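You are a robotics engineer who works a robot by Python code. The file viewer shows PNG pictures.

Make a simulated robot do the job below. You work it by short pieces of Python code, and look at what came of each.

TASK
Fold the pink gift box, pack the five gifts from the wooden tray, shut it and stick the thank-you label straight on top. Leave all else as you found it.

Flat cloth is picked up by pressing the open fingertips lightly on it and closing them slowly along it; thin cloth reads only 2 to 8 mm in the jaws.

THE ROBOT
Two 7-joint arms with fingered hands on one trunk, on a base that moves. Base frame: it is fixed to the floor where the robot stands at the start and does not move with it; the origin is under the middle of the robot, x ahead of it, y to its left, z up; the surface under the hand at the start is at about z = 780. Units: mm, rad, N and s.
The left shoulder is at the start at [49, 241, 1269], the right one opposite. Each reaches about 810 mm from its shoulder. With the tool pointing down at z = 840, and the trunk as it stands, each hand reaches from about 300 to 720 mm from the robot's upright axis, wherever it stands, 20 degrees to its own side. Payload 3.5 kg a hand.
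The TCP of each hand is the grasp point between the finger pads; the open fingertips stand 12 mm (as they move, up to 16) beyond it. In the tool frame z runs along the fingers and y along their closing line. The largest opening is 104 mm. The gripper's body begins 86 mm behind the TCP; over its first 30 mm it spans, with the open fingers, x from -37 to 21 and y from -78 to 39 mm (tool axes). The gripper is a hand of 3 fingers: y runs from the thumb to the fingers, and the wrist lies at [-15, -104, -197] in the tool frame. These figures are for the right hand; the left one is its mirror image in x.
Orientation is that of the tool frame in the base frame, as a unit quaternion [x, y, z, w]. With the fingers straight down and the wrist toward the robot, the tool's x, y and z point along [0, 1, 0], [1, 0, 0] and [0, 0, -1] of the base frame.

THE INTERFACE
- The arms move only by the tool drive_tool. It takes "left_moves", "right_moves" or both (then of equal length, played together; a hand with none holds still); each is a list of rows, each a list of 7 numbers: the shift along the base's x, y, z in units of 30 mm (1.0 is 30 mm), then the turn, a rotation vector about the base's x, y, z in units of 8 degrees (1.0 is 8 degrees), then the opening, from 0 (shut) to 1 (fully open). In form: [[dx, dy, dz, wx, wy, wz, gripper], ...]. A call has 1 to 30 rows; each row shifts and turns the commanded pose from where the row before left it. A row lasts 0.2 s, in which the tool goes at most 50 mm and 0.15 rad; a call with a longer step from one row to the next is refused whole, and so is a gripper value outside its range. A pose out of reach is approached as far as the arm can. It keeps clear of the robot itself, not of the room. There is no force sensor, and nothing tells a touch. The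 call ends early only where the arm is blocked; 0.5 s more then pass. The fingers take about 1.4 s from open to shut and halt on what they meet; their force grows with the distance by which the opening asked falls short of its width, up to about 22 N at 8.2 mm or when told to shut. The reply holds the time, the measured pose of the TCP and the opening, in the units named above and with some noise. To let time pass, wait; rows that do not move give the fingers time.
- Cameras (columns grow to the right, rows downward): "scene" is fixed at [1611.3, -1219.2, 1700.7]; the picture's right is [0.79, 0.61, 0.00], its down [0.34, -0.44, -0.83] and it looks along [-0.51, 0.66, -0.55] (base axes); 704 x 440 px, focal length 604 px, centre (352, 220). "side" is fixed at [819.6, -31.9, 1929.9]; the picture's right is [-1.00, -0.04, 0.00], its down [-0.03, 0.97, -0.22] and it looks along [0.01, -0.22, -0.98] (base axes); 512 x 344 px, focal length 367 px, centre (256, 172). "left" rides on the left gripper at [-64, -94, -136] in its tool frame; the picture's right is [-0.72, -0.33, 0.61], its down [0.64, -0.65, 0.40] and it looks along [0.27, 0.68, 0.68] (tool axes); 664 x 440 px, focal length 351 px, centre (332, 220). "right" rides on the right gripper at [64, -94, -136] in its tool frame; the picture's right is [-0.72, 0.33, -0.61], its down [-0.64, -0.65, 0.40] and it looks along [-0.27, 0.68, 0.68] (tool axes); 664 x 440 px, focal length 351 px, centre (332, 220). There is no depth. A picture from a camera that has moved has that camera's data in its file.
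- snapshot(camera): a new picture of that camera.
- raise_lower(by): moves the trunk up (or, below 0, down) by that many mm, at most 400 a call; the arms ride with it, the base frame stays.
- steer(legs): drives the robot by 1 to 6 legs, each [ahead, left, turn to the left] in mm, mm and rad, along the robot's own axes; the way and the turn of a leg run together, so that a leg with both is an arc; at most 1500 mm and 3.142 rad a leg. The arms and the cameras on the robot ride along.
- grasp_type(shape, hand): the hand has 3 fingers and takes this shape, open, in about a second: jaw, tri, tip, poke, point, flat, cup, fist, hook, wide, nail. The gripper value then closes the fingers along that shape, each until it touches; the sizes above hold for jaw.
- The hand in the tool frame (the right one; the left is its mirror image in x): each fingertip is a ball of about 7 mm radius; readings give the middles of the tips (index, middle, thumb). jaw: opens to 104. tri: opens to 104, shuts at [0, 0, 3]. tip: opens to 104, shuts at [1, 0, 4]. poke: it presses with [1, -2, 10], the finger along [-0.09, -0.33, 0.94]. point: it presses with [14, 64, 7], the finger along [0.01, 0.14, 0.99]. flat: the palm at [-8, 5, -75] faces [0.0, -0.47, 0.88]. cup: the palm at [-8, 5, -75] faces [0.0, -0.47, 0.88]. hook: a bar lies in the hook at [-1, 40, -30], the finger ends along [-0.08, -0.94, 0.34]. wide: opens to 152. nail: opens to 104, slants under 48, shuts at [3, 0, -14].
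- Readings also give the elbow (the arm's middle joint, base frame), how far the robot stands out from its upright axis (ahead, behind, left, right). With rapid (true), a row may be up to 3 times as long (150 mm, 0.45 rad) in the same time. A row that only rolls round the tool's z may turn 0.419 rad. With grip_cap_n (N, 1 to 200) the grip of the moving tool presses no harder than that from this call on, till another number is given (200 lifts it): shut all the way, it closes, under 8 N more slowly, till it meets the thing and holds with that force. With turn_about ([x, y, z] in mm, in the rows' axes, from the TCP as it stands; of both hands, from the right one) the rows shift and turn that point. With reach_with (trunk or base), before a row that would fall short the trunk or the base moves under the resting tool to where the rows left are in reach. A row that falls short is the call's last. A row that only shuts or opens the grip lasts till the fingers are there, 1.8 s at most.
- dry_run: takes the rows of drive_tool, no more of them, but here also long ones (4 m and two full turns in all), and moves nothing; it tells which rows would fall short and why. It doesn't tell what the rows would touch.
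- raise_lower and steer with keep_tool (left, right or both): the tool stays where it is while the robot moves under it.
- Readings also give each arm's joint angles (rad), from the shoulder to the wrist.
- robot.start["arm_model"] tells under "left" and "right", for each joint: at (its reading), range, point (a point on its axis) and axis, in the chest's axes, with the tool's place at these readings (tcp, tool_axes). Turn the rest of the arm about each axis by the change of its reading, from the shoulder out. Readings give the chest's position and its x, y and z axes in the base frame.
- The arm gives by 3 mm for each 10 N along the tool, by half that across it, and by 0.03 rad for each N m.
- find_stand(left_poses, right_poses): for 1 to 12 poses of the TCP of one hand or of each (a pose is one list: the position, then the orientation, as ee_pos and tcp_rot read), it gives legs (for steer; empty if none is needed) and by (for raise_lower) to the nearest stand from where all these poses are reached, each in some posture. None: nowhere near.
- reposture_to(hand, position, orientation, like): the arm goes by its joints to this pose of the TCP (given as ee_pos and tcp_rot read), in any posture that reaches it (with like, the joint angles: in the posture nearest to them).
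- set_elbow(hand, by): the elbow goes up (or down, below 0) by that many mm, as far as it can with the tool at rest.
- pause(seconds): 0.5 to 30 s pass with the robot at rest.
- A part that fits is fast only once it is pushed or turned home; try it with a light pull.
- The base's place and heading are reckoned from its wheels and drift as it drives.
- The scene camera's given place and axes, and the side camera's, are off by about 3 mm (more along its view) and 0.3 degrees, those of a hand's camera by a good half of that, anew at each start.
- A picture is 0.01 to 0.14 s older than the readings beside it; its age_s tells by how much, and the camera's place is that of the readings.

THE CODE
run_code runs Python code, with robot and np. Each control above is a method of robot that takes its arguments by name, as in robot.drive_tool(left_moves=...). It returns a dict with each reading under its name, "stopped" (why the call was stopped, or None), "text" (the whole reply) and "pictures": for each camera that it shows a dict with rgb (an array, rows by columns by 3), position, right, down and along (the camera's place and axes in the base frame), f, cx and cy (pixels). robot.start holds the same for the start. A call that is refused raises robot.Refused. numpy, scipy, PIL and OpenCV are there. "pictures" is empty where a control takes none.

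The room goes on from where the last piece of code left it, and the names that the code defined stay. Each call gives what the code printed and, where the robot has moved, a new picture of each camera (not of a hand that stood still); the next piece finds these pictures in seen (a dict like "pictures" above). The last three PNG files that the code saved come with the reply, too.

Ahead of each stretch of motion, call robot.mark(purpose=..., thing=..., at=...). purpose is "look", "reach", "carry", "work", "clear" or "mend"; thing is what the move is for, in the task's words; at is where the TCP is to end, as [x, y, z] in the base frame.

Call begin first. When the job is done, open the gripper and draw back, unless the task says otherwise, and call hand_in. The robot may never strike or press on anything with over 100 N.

Request:
begin()

```text
The code runs in /workdir/runs/start0.
clock: 0.0
left_ee_pos: [500.4, 3.5, 1156.5]
left_tcp_rot: [0.706, 0.708, -0.001, -0.001]
left_width: 103.5
left_shape: jaw
left_fingertips: [[-6.0, 57.8, 3.8], [10.6, 59.2, 3.9], [0.7, -58.7, 2.2]]
left_joint angles: [1.374, 0.099, -0.958, 1.726, 0.627, -1.984, 1.107]
left_elbow: [343.7, 246.8, 1199.9]
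right_ee_pos: [354.8, -312.2, 978.6]
right_tcp_rot: [0.707, 0.707, 0.0, 0.0]
right_width: 103.7
right_shape: jaw
right_fingertips: [[6.0, 57.8, 2.9], [-10.9, 59.3, 3.5], [0.6, -59.4, 1.9]]
right_joint angles: [-0.117, 0.712, 0.145, 2.501, 0.567, -1.569, 0.476]
right_elbow: [33.2, -441.7, 1043.4]
trunk travel left (down, up): [-364.0, 390.0]
robot x, y, heading: [-0.5, 0.2, 0.003]
stands out: [577.0, 240.0, 311.0, 516.0]
chest position: [29.1, 0.7, 1271.2]
chest axes: [[0.9967, 0.0, -0.0816], [0.0, 1.0, 0.0], [0.0816, 0.0, 0.9967]]
at 0 s; pictures: scene, right, left, side
```

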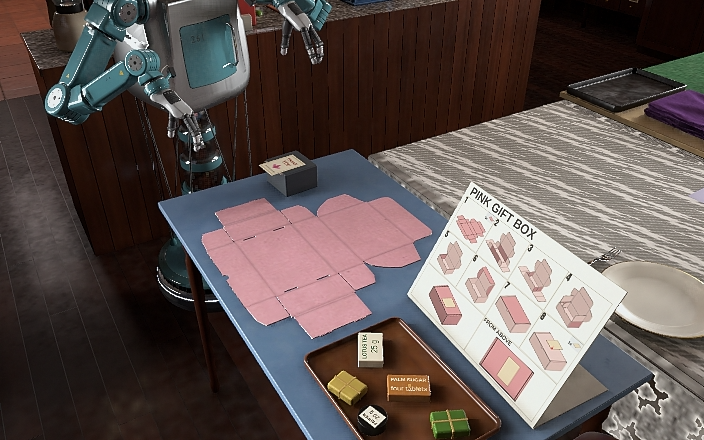

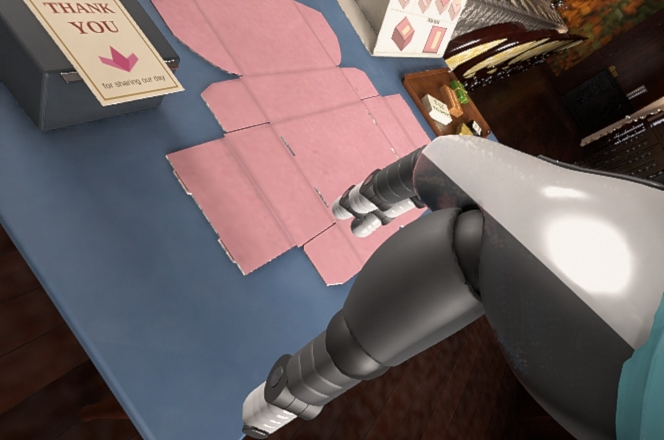

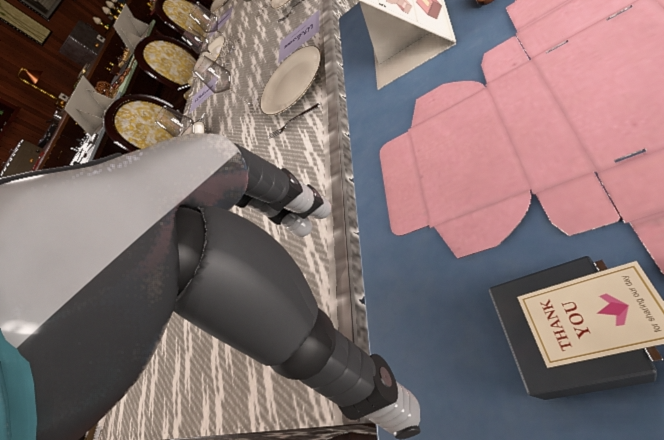

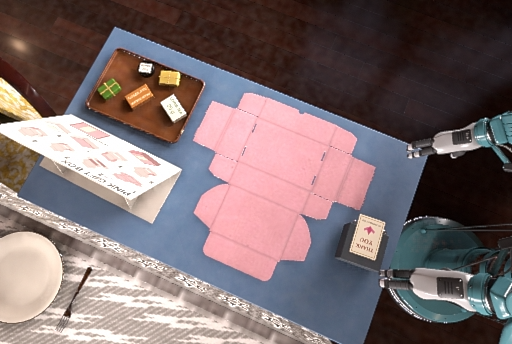

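```python
from PIL import Image
import cv2, json
P=robot.start['pictures']
for k,v in P.items():
    print(k,{a:(b if a!='rgb' else b.shape) for a,b in v.items()})
    Image.fromarray(v['rgb']).save(f'start_{k}.png')
print([k for k in robot.start])
print(robot.start['arm_model'])
def crop(p,box,s,name):
    im=Image.fromarray(p['rgb'] if isinstance(p,dict) else p).crop(box)
    im=im.resize((im.width*s,im.height*s),Image.BICUBIC); im.save(name)
crop(P['scene'],(400,170,640,440),5,'a.png')
crop(P['side'],(180,80,400,300),6,'b.png')
crop(P['scene'],(180,140,460,350),5,'c.png')
```

```text
scene {'position': array([ 1611.3, -1219.2,  1700.7]), 'right': array([0.7945, 0.6073, 0.    ]), 'down': array([ 0.3361, -0.4397, -0.8329]), 'along': array([-0.5058,  0.6617, -0.5535]), 'f': 604.4, 'cx': 352.0, 'cy': 220.0, 'age_s': 0.064, 'rgb': (440, 704, 3)}
right {'position': array([ 260.8, -247.7, 1114. ]), 'right': array([ 0.327 , -0.7198,  0.6123]), 'down': array([-0.6529, -0.6405, -0.4043]), 'along': array([ 0.6832, -0.2676, -0.6794]), 'f': 351.0, 'cx': 332.0, 'cy': 220.0, 'age_s': 0.049, 'rgb': (440, 664, 3)}
left {'position': array([ 406.9,  -61.2, 1293.3]), 'right': array([-0.3263, -0.7196, -0.613 ]), 'down': array([-0.6537,  0.6401, -0.4036]), 'along': array([ 0.6828,  0.269 , -0.6793]), 'f': 351.0, 'cx': 332.0, 'cy': 220.0, 'age_s': 0.04, 'rgb': (440, 664, 3)}
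side {'position': array([ 819.6,  -31.9, 1929.9]), 'right': array([-0.9994, -0.0352,  0.    ]), 'down': array([-0.0343,  0.9746, -0.2212]), 'along': array([ 0.0078, -0.2211, -0.9752]), 'f': 367.0, 'cx': 256.0, 'cy': 172.0, 'age_s': 0.111, 'rgb': (344, 512, 3)}
['stopped', 'text', 'clock', 'left_ee_pos', 'left_tcp_rot', 'left_width', 'left_shape', 'left_fingertips', 'left_joint angles', 'left_elbow', 'right_ee_pos', 'right_tcp_rot', 'right_width', 'right_shape', 'right_fingertips', 'right_joint angles', 'right_elbow', 'trunk travel left (down, up)', 'robot x, y, heading', 'stands out', 'chest position', 'chest axes', 'pictures', 'arm_model']
{'left': {'at': [1.37288, 0.09966, -0.95731, 1.72613, 0.62692, -1.98426, 1.10706], 'range': [[-1.15192, 2.96706], [-0.40143, 2.56563], [-2.56563, 2.56563], [0.03491, 2.51327], [-2.86234, 2.86234], [-2.00713, 2.00713], [-3.00197, 3.00197]], 'point': [[20.0, 173.5, 0.0], [20.0, 240.5, 0.0], [108.3, 249.5, -17.7], [319.8, 247.1, -43.2], [351.9, 173.4, 4.6], [359.4, 18.3, 112.9], [395.9, 18.3, 71.9]], 'axis': [[0.0, -1.0, 0.0], [0.1966, 0.0, 0.9805], [-0.9756, -0.0995, 0.1956], [-0.1046, -0.5729, -0.813], [-0.0396, 0.8192, -0.5722], [-0.6676, -0.4477, -0.5948], [-0.6649, -0.0009, 0.7469]], 'slides': [False, False, False, False, False, False, False], 'tcp': [479.6, 3.4, -75.1], 'tool_axes': [[-0.001, 1.0, 0.0003], [0.9967, 0.001, 0.0815], [0.0815, 0.0004, -0.9967]]}, 'right': {'at': [-0.11781, 0.71209, 0.14434, 2.50106, 0.56653, -1.56835, 0.47595], 'range': [[-1.15192, 2.96706], [-0.40143, 2.56563], [-2.56563, 2.56563], [0.03491, 2.51327], [-2.86234, 2.86234], [-2.00713, 2.00713], [-3.00197, 3.00197]], 'point': [[20.0, -173.5, 0.0], [20.0, -240.5, 0.0], [12.0, -299.6, -68.0], [21.7, -440.7, -227.4], [102.4, -413.6, -188.4], [228.3, -326.7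, -76.9], [264.9, -326.7, -117.9]], 'axis': [[0.0, -1.0, 0.0], [-0.9931, 0.0, 0.1175], [-0.089, -0.6534, -0.7517], [-0.0669, -0.7491, 0.6591], [0.6653, 0.4588, 0.589], [0.3427, -0.8885, 0.305], [0.6649, 0.0, -0.7469]], 'slides': [False, False, False, False, False, False, False], 'tcp': [348.5, -311.6, -264.9], 'tool_axes': [[-0.0006, 1.0, -0.0005], [0.9967, 0.0006, 0.0815], [0.0815, -0.0004, -0.9967]]}}
at 0 s; pictures: a.png, b.png, c.png
```

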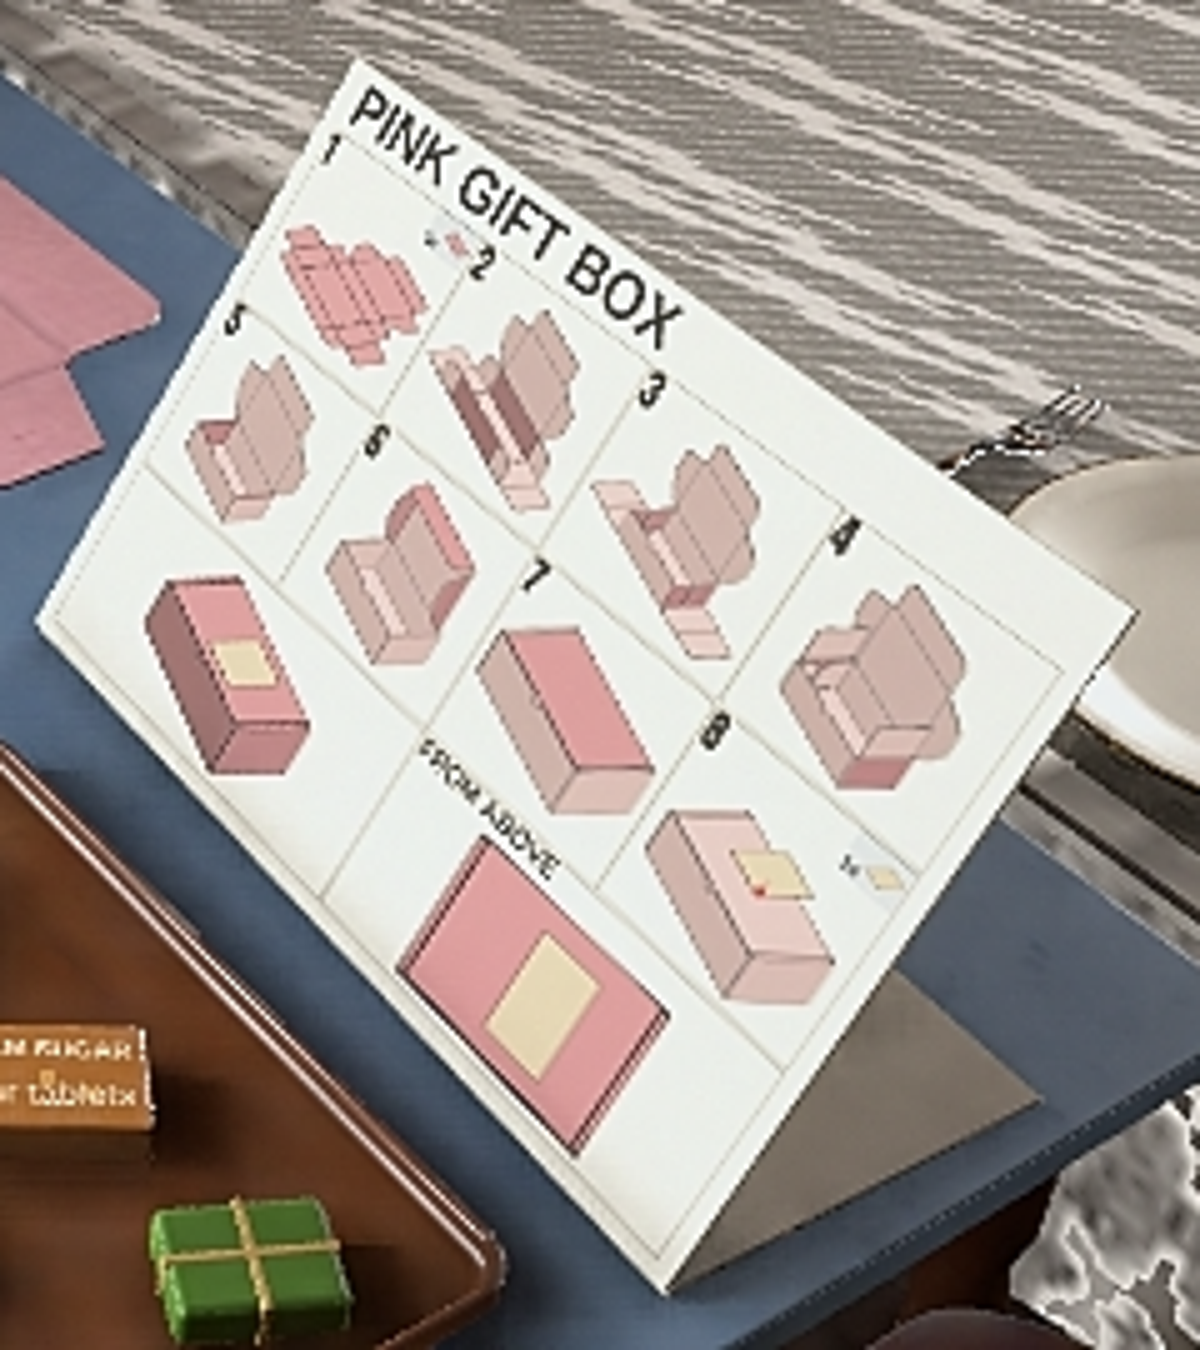

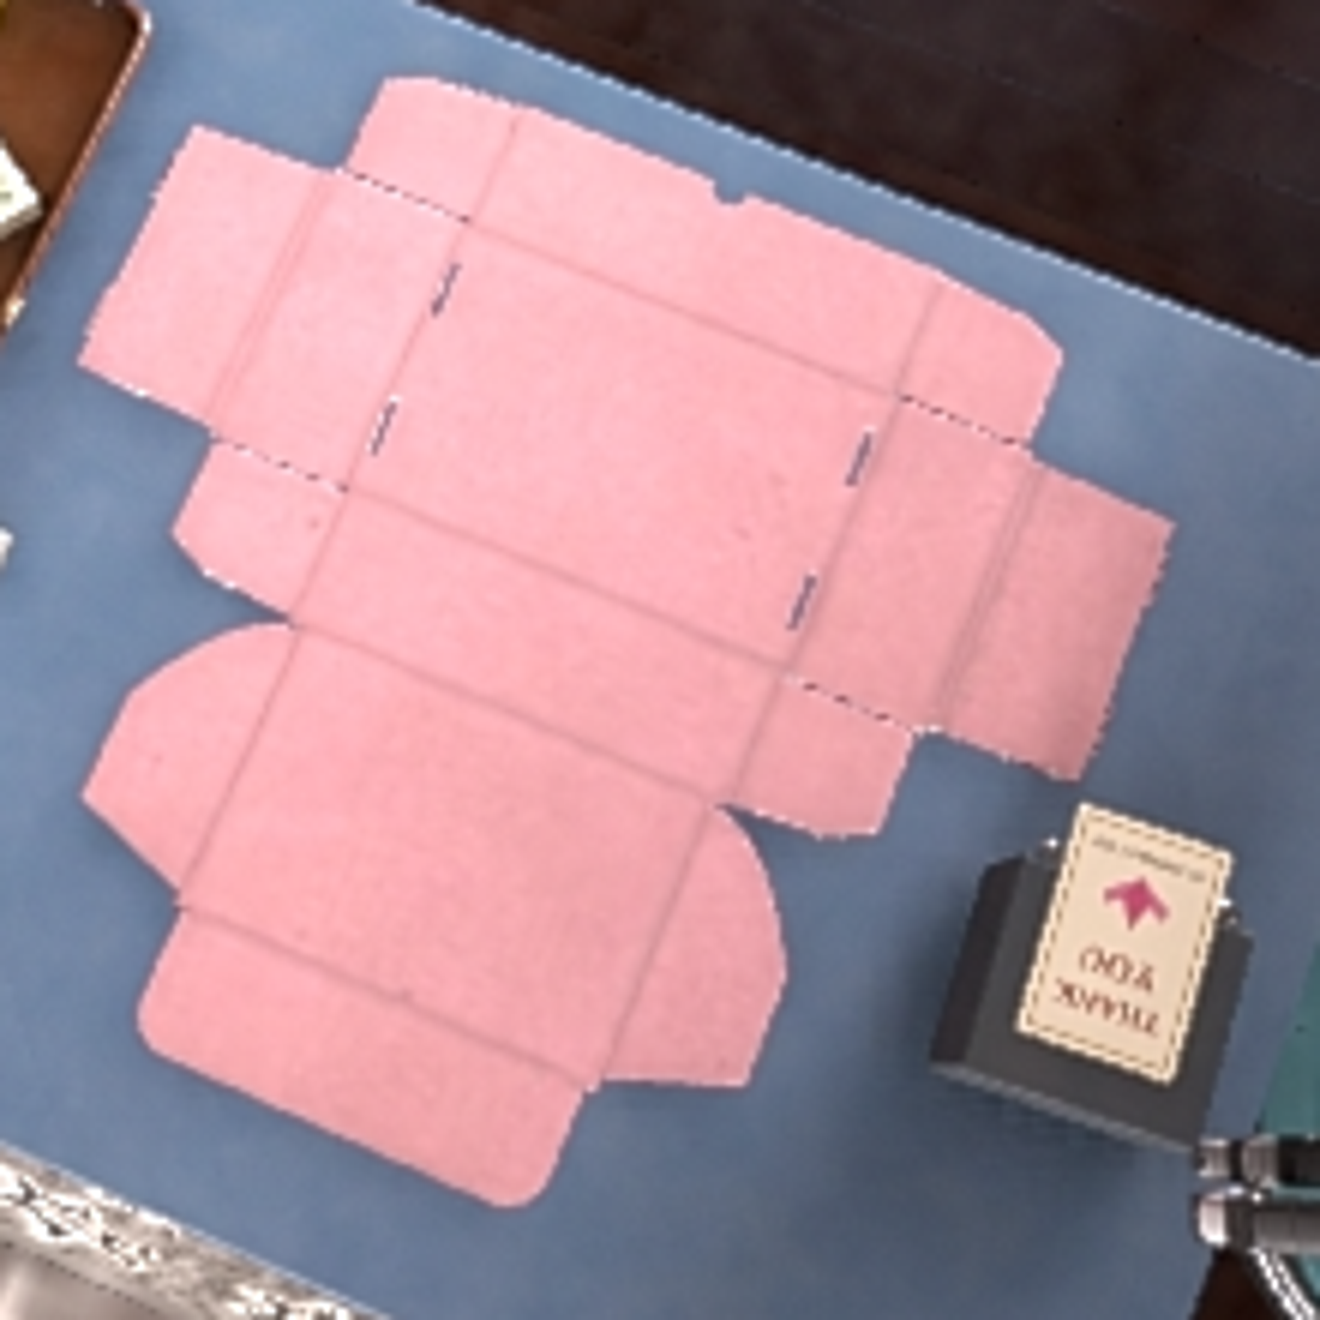

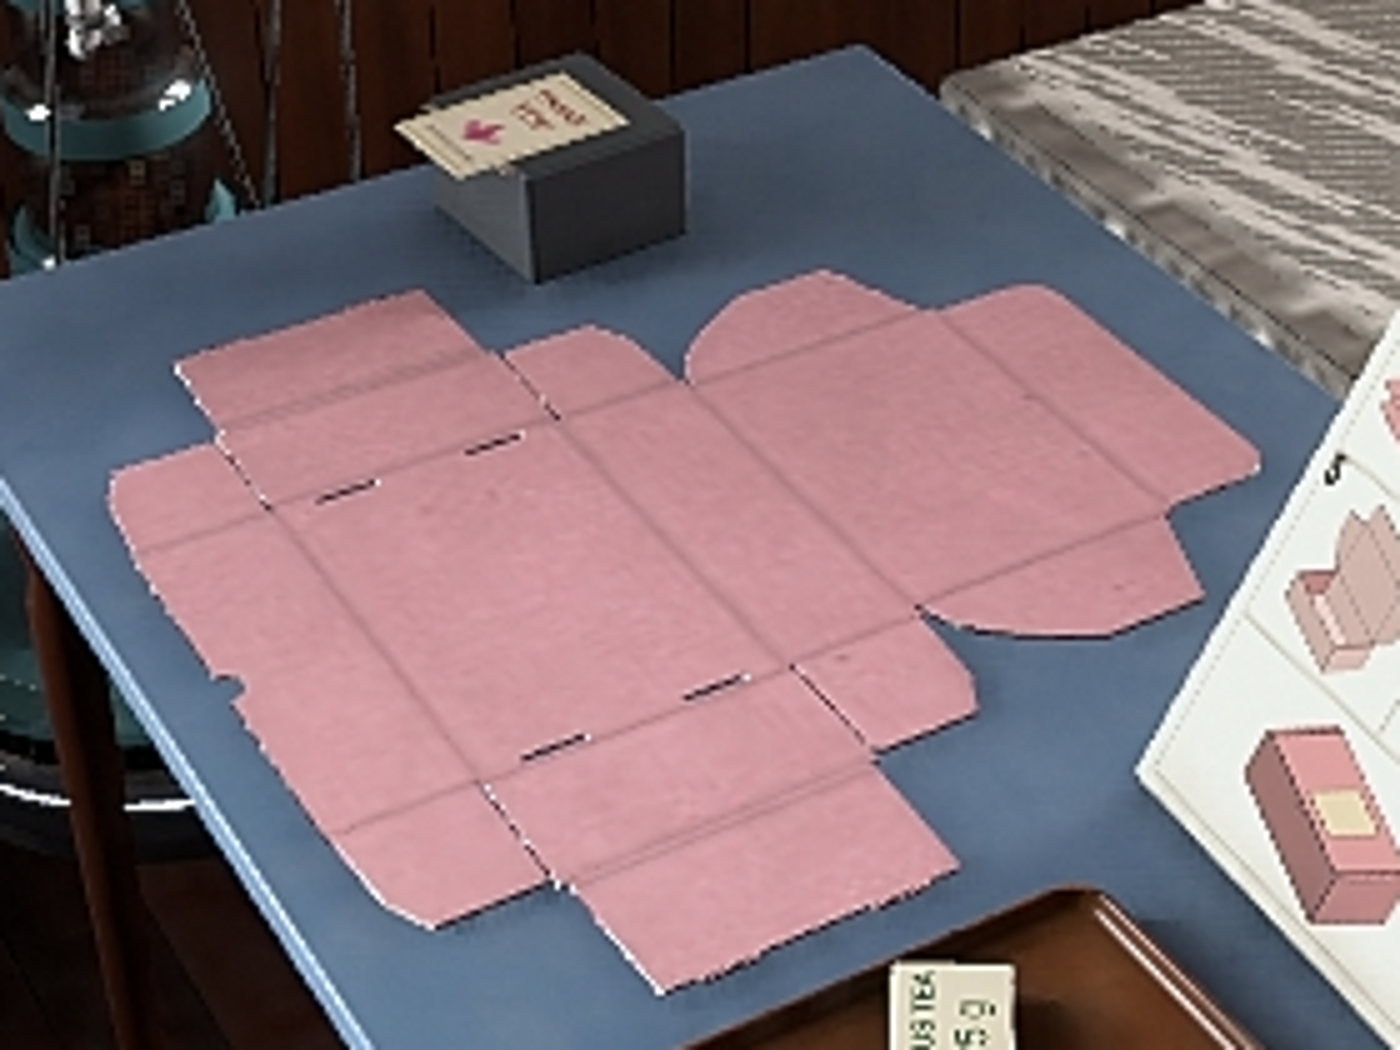

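```python
from scipy.spatial.transform import Rotation as Rot
from PIL import ImageDraw
def snap(c,n=1):
    acc=None
    for i in range(n):
        r=robot.snapshot(camera=c); p=r['pictures'][c]
        acc=p['rgb'].astype(float) if acc is None else acc+p['rgb']
    p=dict(p); p['rgb']=(acc/n).round().astype(np.uint8); return p
def proj(p,X):
    X=np.asarray(X,float); d=X-p['position']
    z=d@p['along']
    return np.stack([p['cx']+p['f']*(d@p['right'])/z,p['cy']+p['f']*(d@p['down'])/z],-1)
def ray(p,u,v):
    d=p['along']+p['right']*(u-p['cx'])/p['f']+p['down']*(v-p['cy'])/p['f']; return d/np.linalg.norm(d)
def onz(p,u,v,z):
    d=ray(p,u,v); return p['position']+d*(z-p['position'][2])/d[2]
def tri(obs):
    A=np.zeros((3,3));b=np.zeros(3)
    for p,u,v in obs:
        d=ray(p,u,v);M=np.eye(3)-np.outer(d,d);A+=M;b+=M@p['position']
    X=np.linalg.solve(A,b)
    return X,[np.round(proj(p,X)-[u,v],1) for p,u,v in obs]
S0={c:snap(c,6) for c in ['scene','side','left','right']}
def rect(p,O,ex,ey,xr,yr,s,grid=None):
    xs=np.arange(xr[0],xr[1],1/s)+0.5/s; ys=np.arange(yr[1],yr[0],-1/s)-0.5/s
    X,Y=np.meshgrid(xs,ys)
    W=np.asarray(O)+X[...,None]*np.asarray(ex)+Y[...,None]*np.asarray(ey)
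    uv=proj(p,W).astype(np.float32)-0.5
    im=cv2.remap(p['rgb'],uv[...,0],uv[...,1],cv2.INTER_CUBIC)
    im=Image.fromarray(im)
    if grid:
        d=ImageDraw.Draw(im,'RGBA')
        for x in np.arange(np.ceil(xr[0]/grid)*grid,xr[1],grid):
            d.line([((x-xr[0])*s,0),((x-xr[0])*s,im.height)],fill=(0,255,255,70)); d.text(((x-xr[0])*s+2,2),str(int(x)),fill=(255,255,0))
        for y in np.arange(np.ceil(yr[0]/grid)*grid,yr[1],grid):
            d.line([(0,(yr[1]-y)*s),(im.width,(yr[1]-y)*s)],fill=(0,255,255,70)); d.text((2,(yr[1]-y)*s+2),str(int(y)),fill=(255,255,0))
    return im
rect(S0['side'],[0,0,781],[1,0,0],[0,1,0],(250,1550),(-850,300),1.1,100).save('a.png')
rect(S0['scene'],[0,0,781],[1,0,0],[0,1,0],(250,1550),(-850,300),1.1,100).save('b.png')
print(robot.snapshot(camera='side')['text'])
```

```text
taken
at 0 s; pictures: a.png, b.png
```

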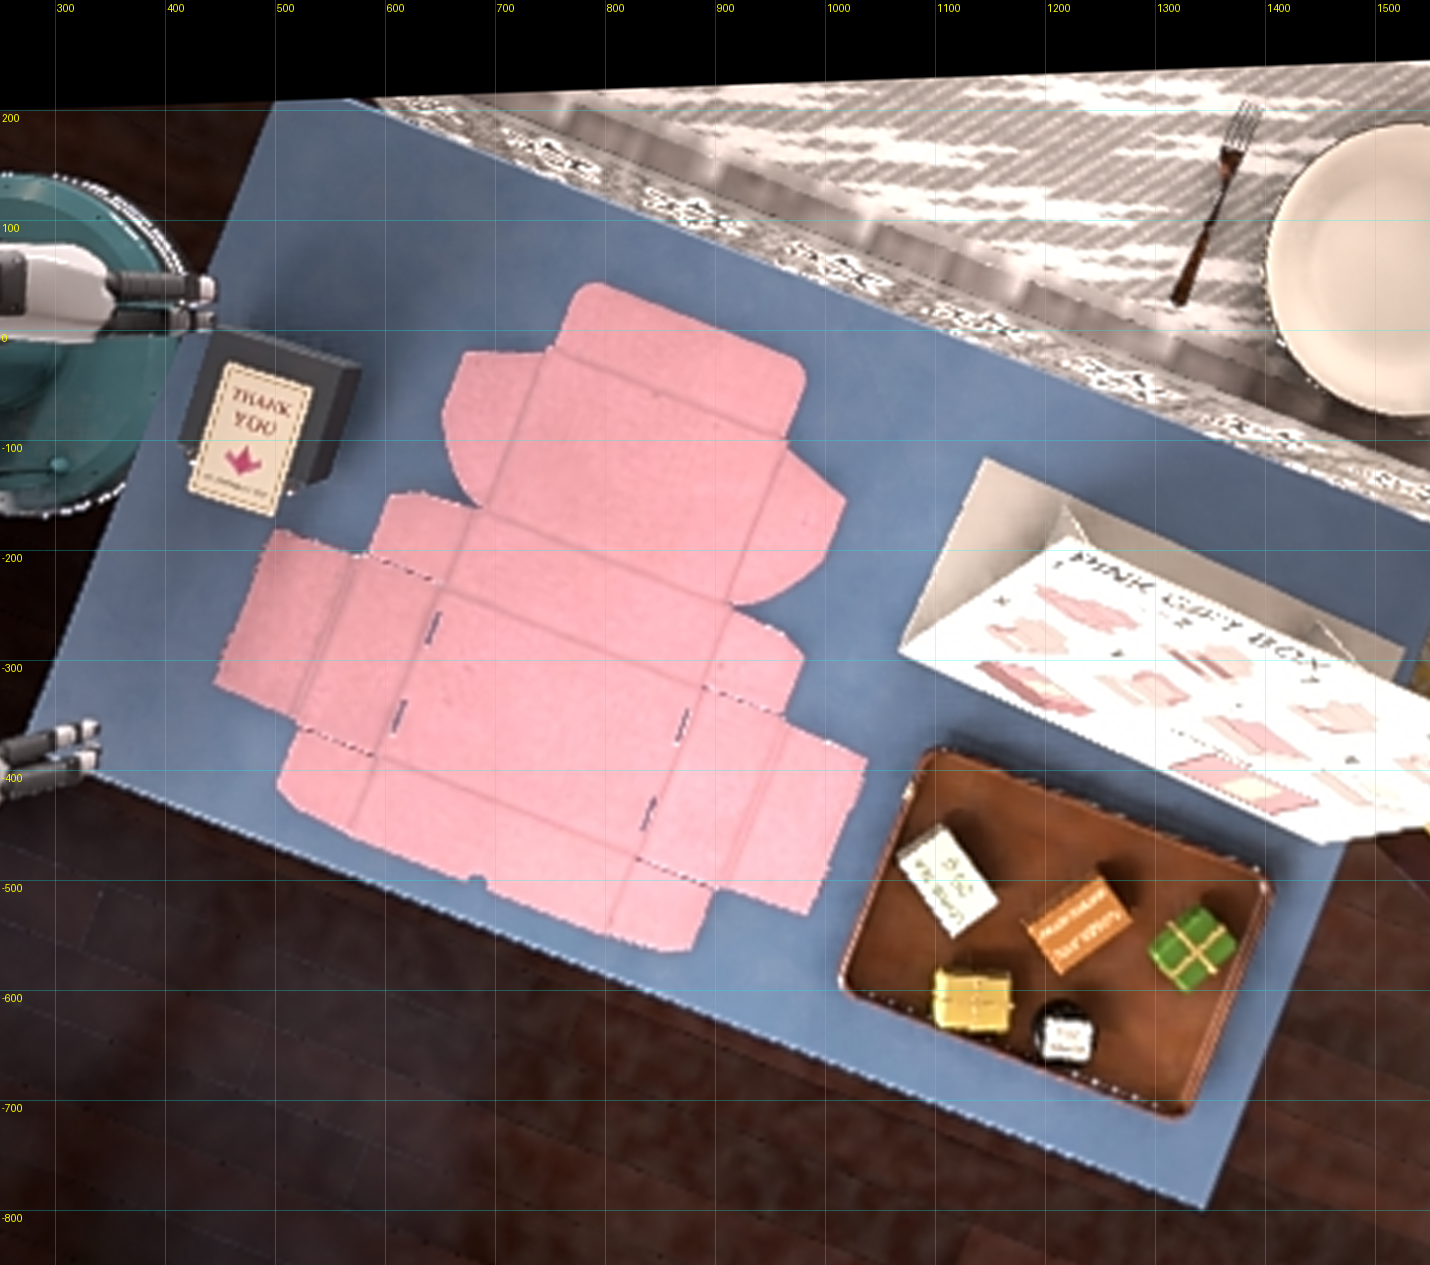

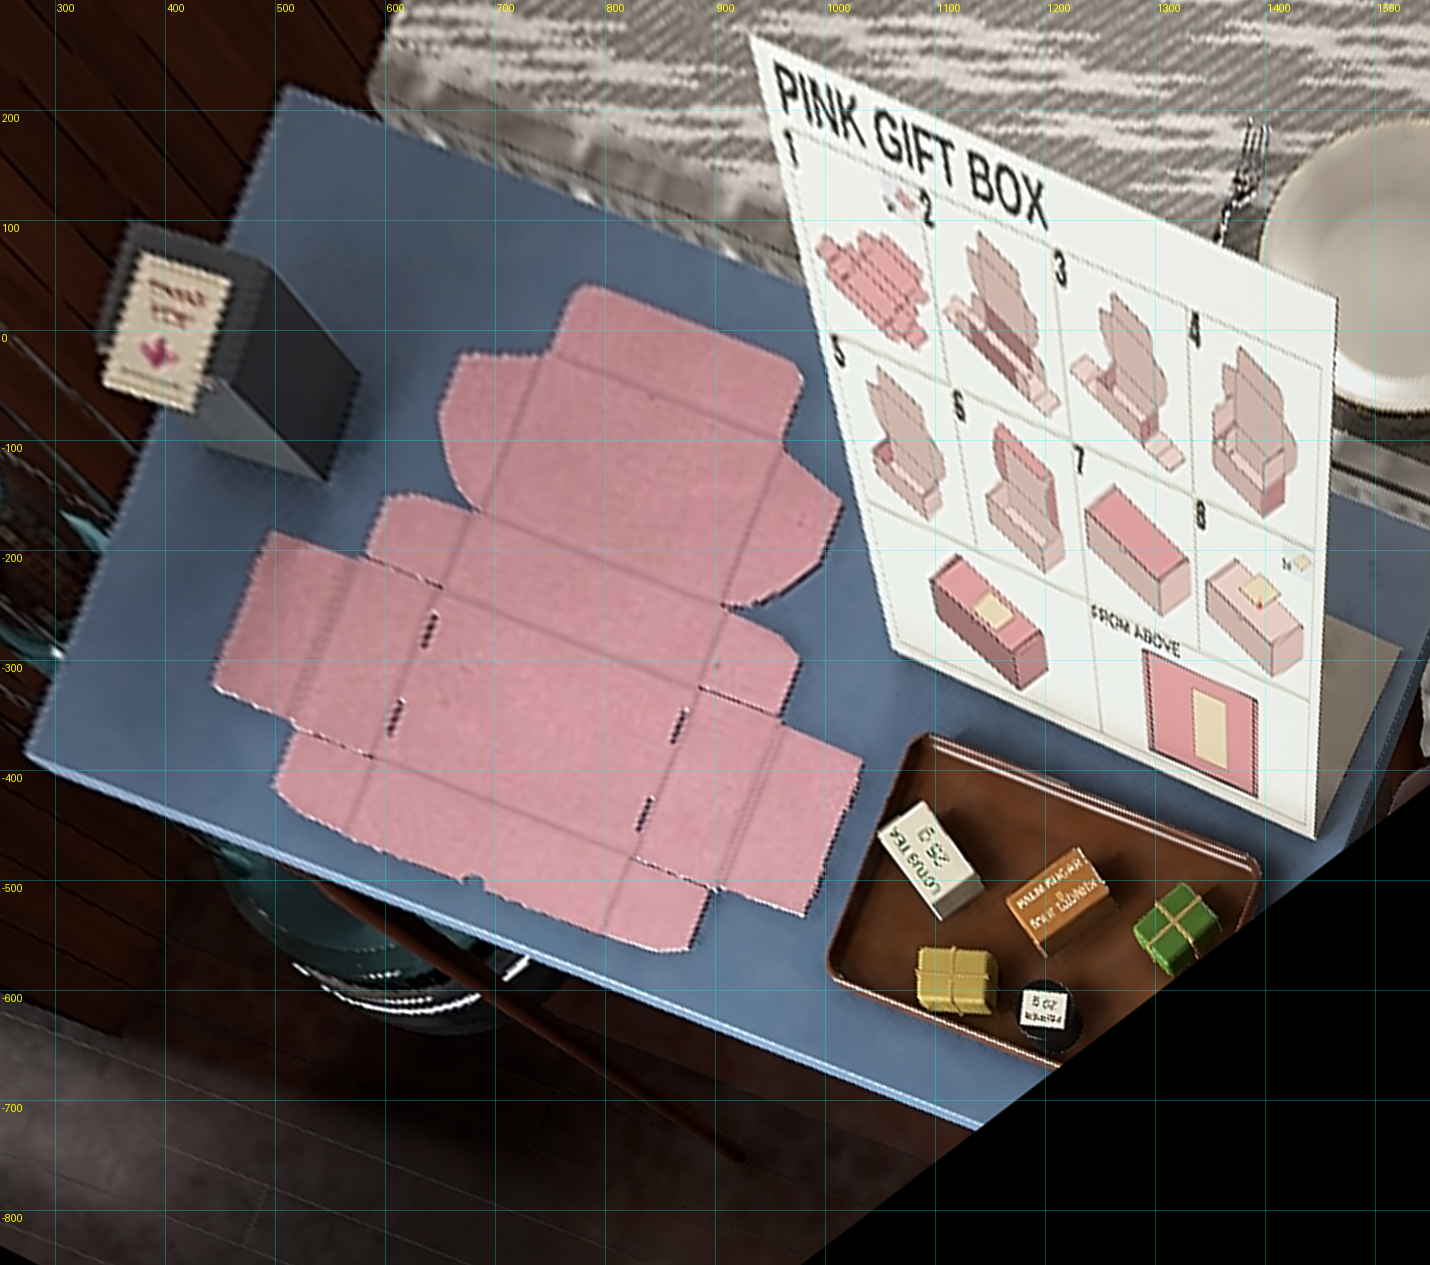

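```python
sc=S0['scene']
src=np.float32([[400+358/5,170+58/5],[400+1138/5,170+612/5],[400+667/5,170+1296/5],[400+36/5,170+622/5]])-0.5
Wd,Hd=1600,1130
H=cv2.getPerspectiveTransform(src,np.float32([[0,0],[Wd,0],[Wd,Hd],[0,Hd]]))
Image.fromarray(cv2.warpPerspective(sc['rgb'],H,(Wd,Hd),flags=cv2.INTER_LANCZOS4)).save('a.png')
th=np.radians(-21.2); eu=np.array([np.cos(th),np.sin(th),0]); ev=np.array([-np.sin(th),np.cos(th),0])
O=np.array([737,-357,782.])
rect(S0['side'],O,eu,ev,(-330,330),(-200,420),2.2,50).save('b.png')
rect(S0['right'],O,eu,ev,(-330,330),(-200,420),2.2,50).save('c.png')
```

```text
at 0 s; pictures: a.png, b.png, c.png
```

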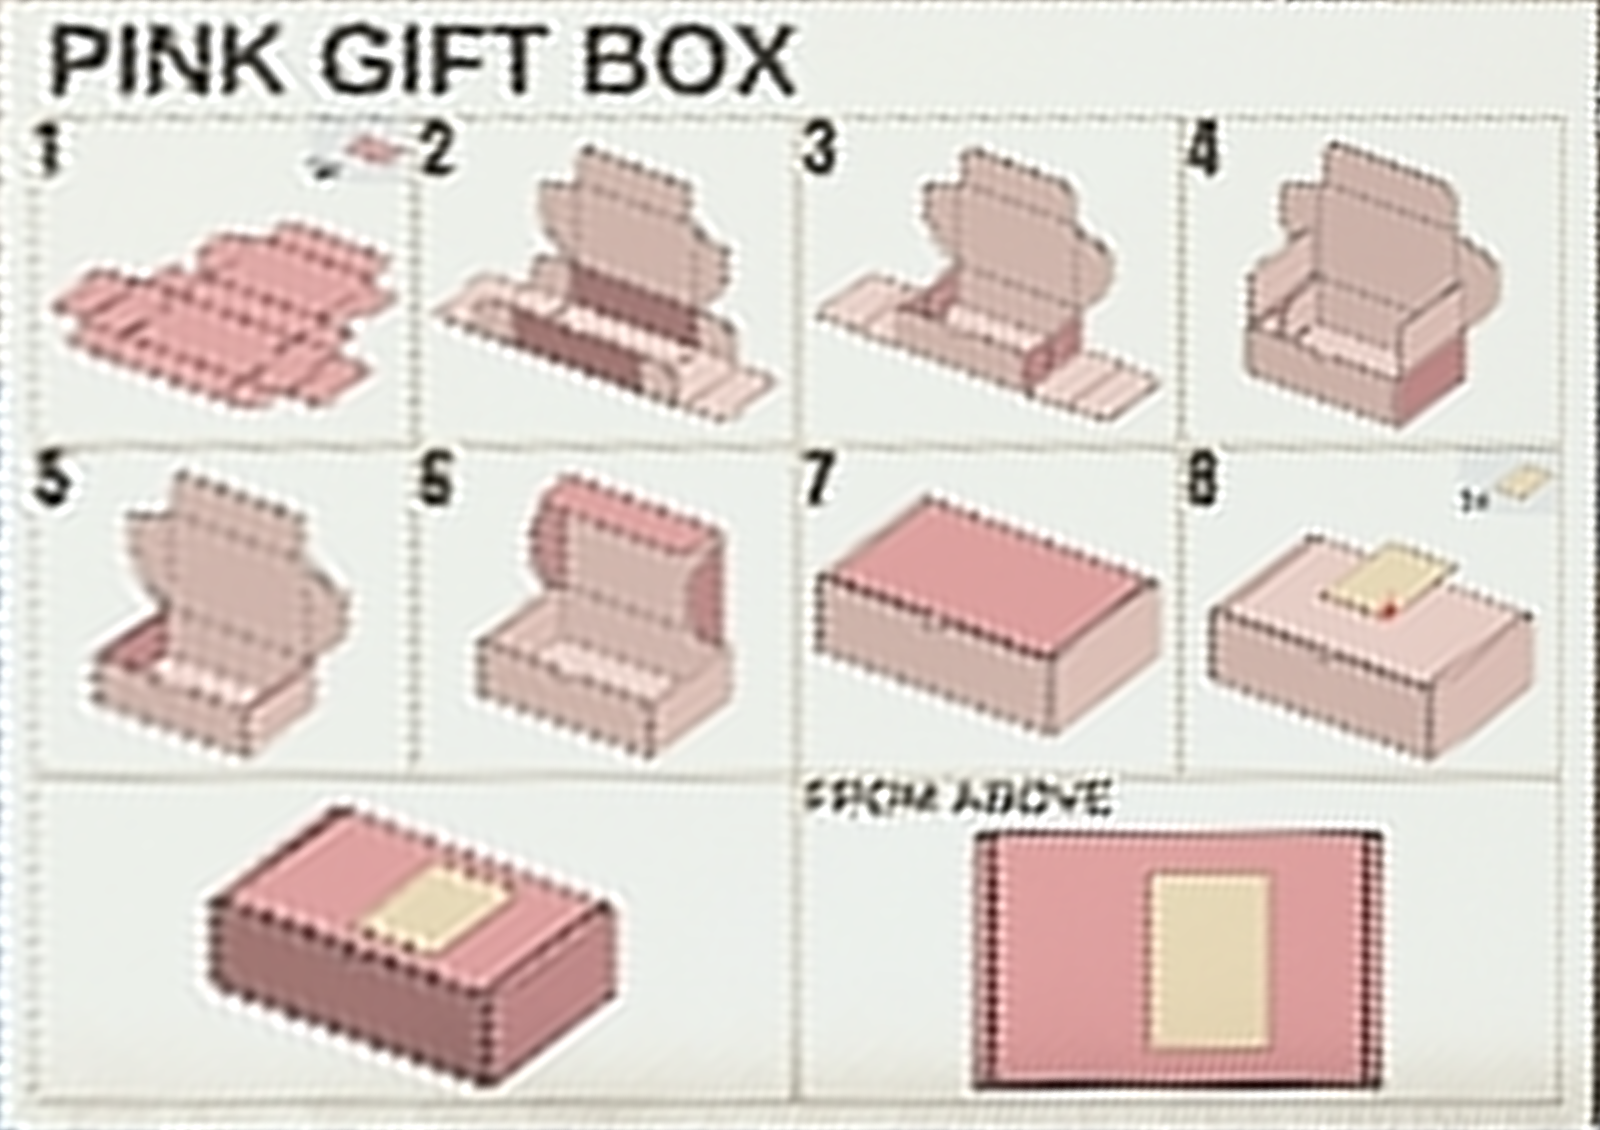

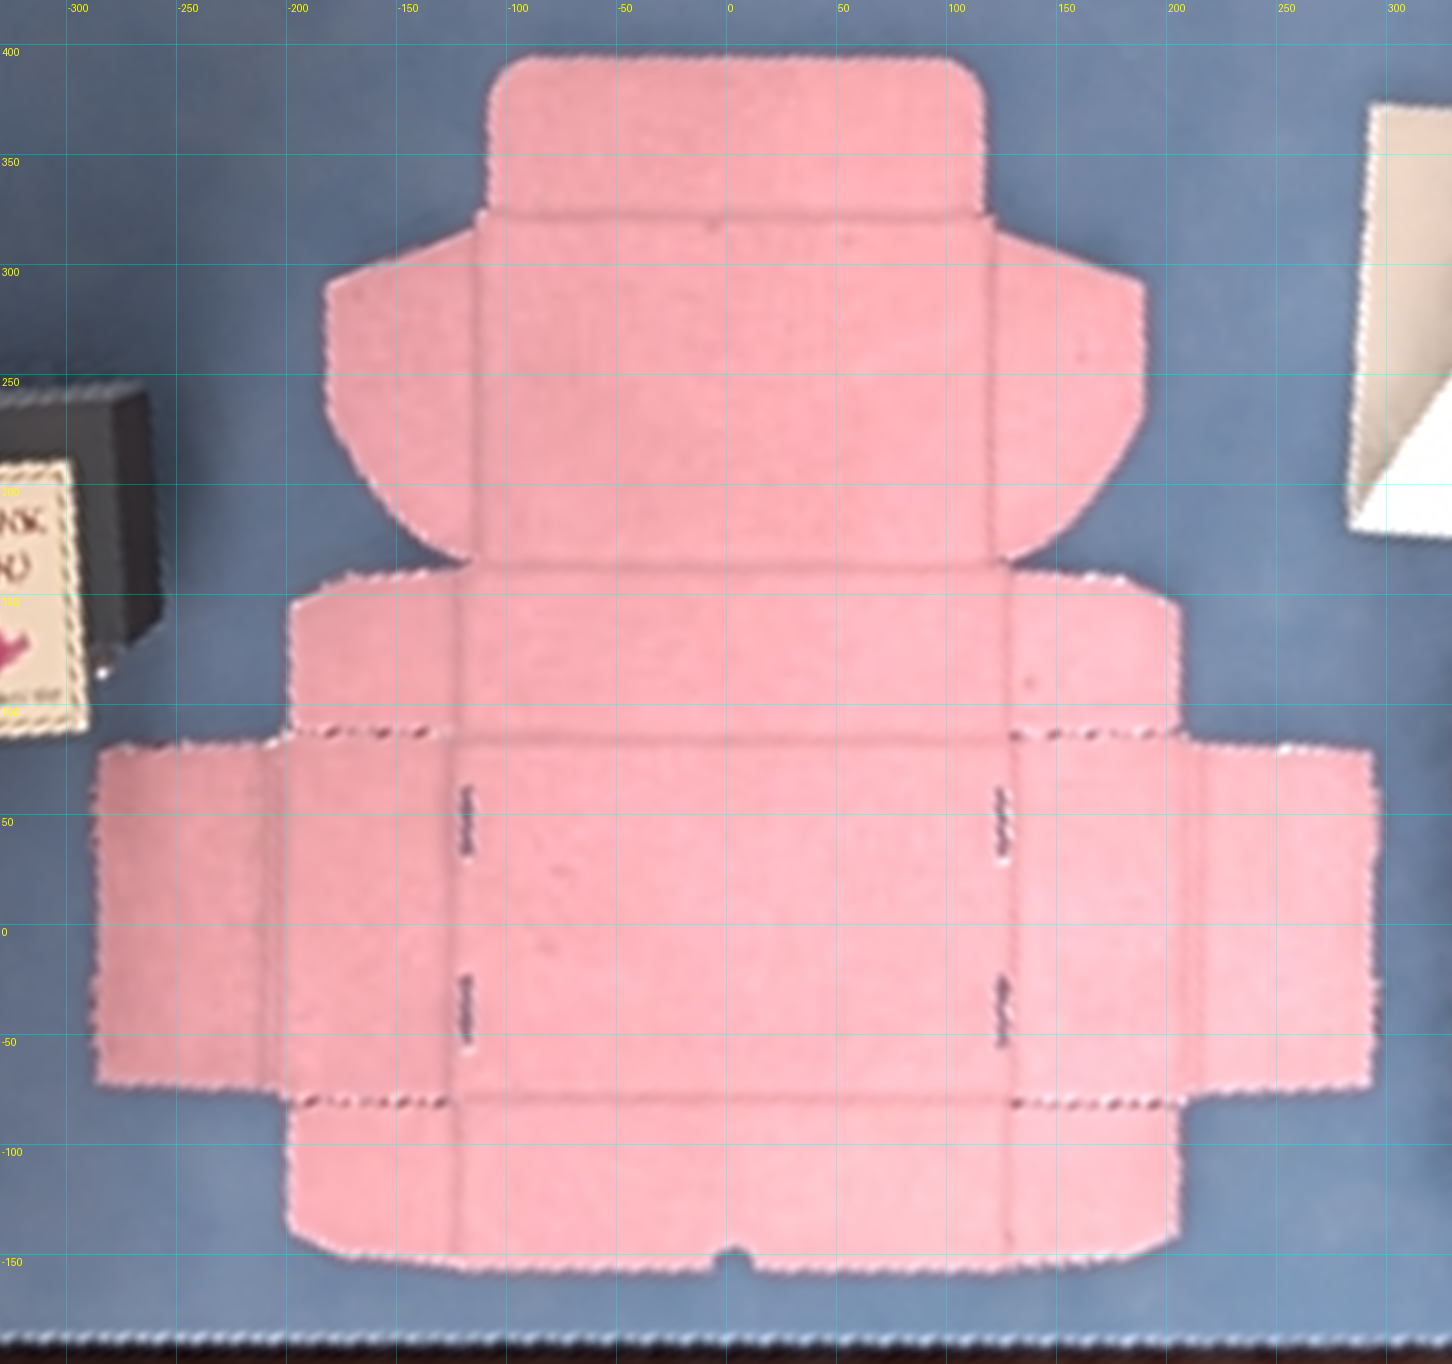

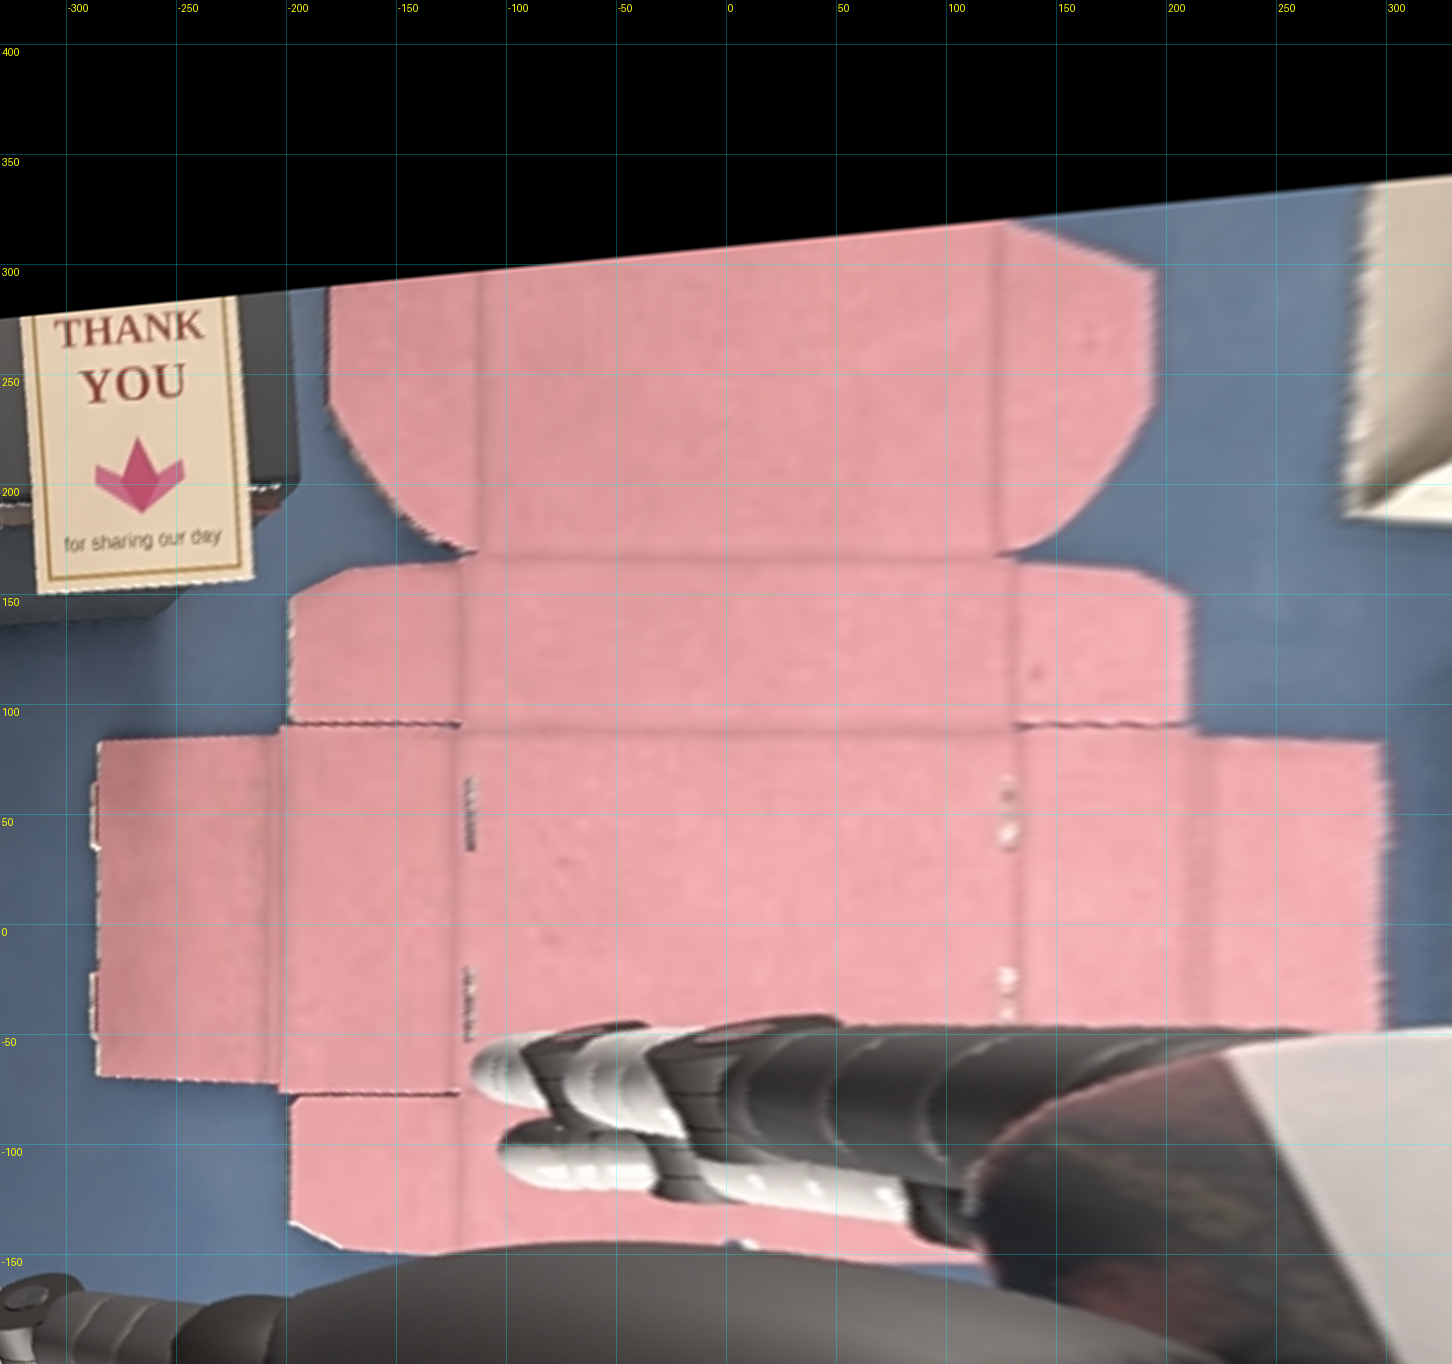

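```python
import time,datetime
crop(S0['right'],(150,120,400,300),6,'a.png')
crop(S0['scene'],(0,0,380,340),4,'b.png')
crop(S0['left'],(200,120,440,440),4,'c.png')
for uv in [(95,250),(155,238),(370,150),(527,100),(157,285),(215,305),(185,312),(213,390)]:
    print(uv,onz(sc,*uv,0).round())
for uv in [(392,270),(430,216),(430,322)]: print(uv,onz(S0['side'],*uv,150).round())
```

```text
(95, 250) [-753. -128.    0.]
(155, 238) [-608.  106.    0.]
(370, 150) [-328. 1500.    0.]
(527, 100) [ 111. 2833.    0.]
(157, 285) [-309. -112.    0.]
(215, 305) [ -8. -47.   0.]
(185, 312) [ -74. -152.    0.]
(213, 390) [ 329. -359.   -0.]
(392, 270) [180.  13. 150.]
(430, 216) [ -16. -247.  150.]
(430, 322) [ 18. 236. 150.]
at 0 s; pictures: a.png, b.png, c.png
```

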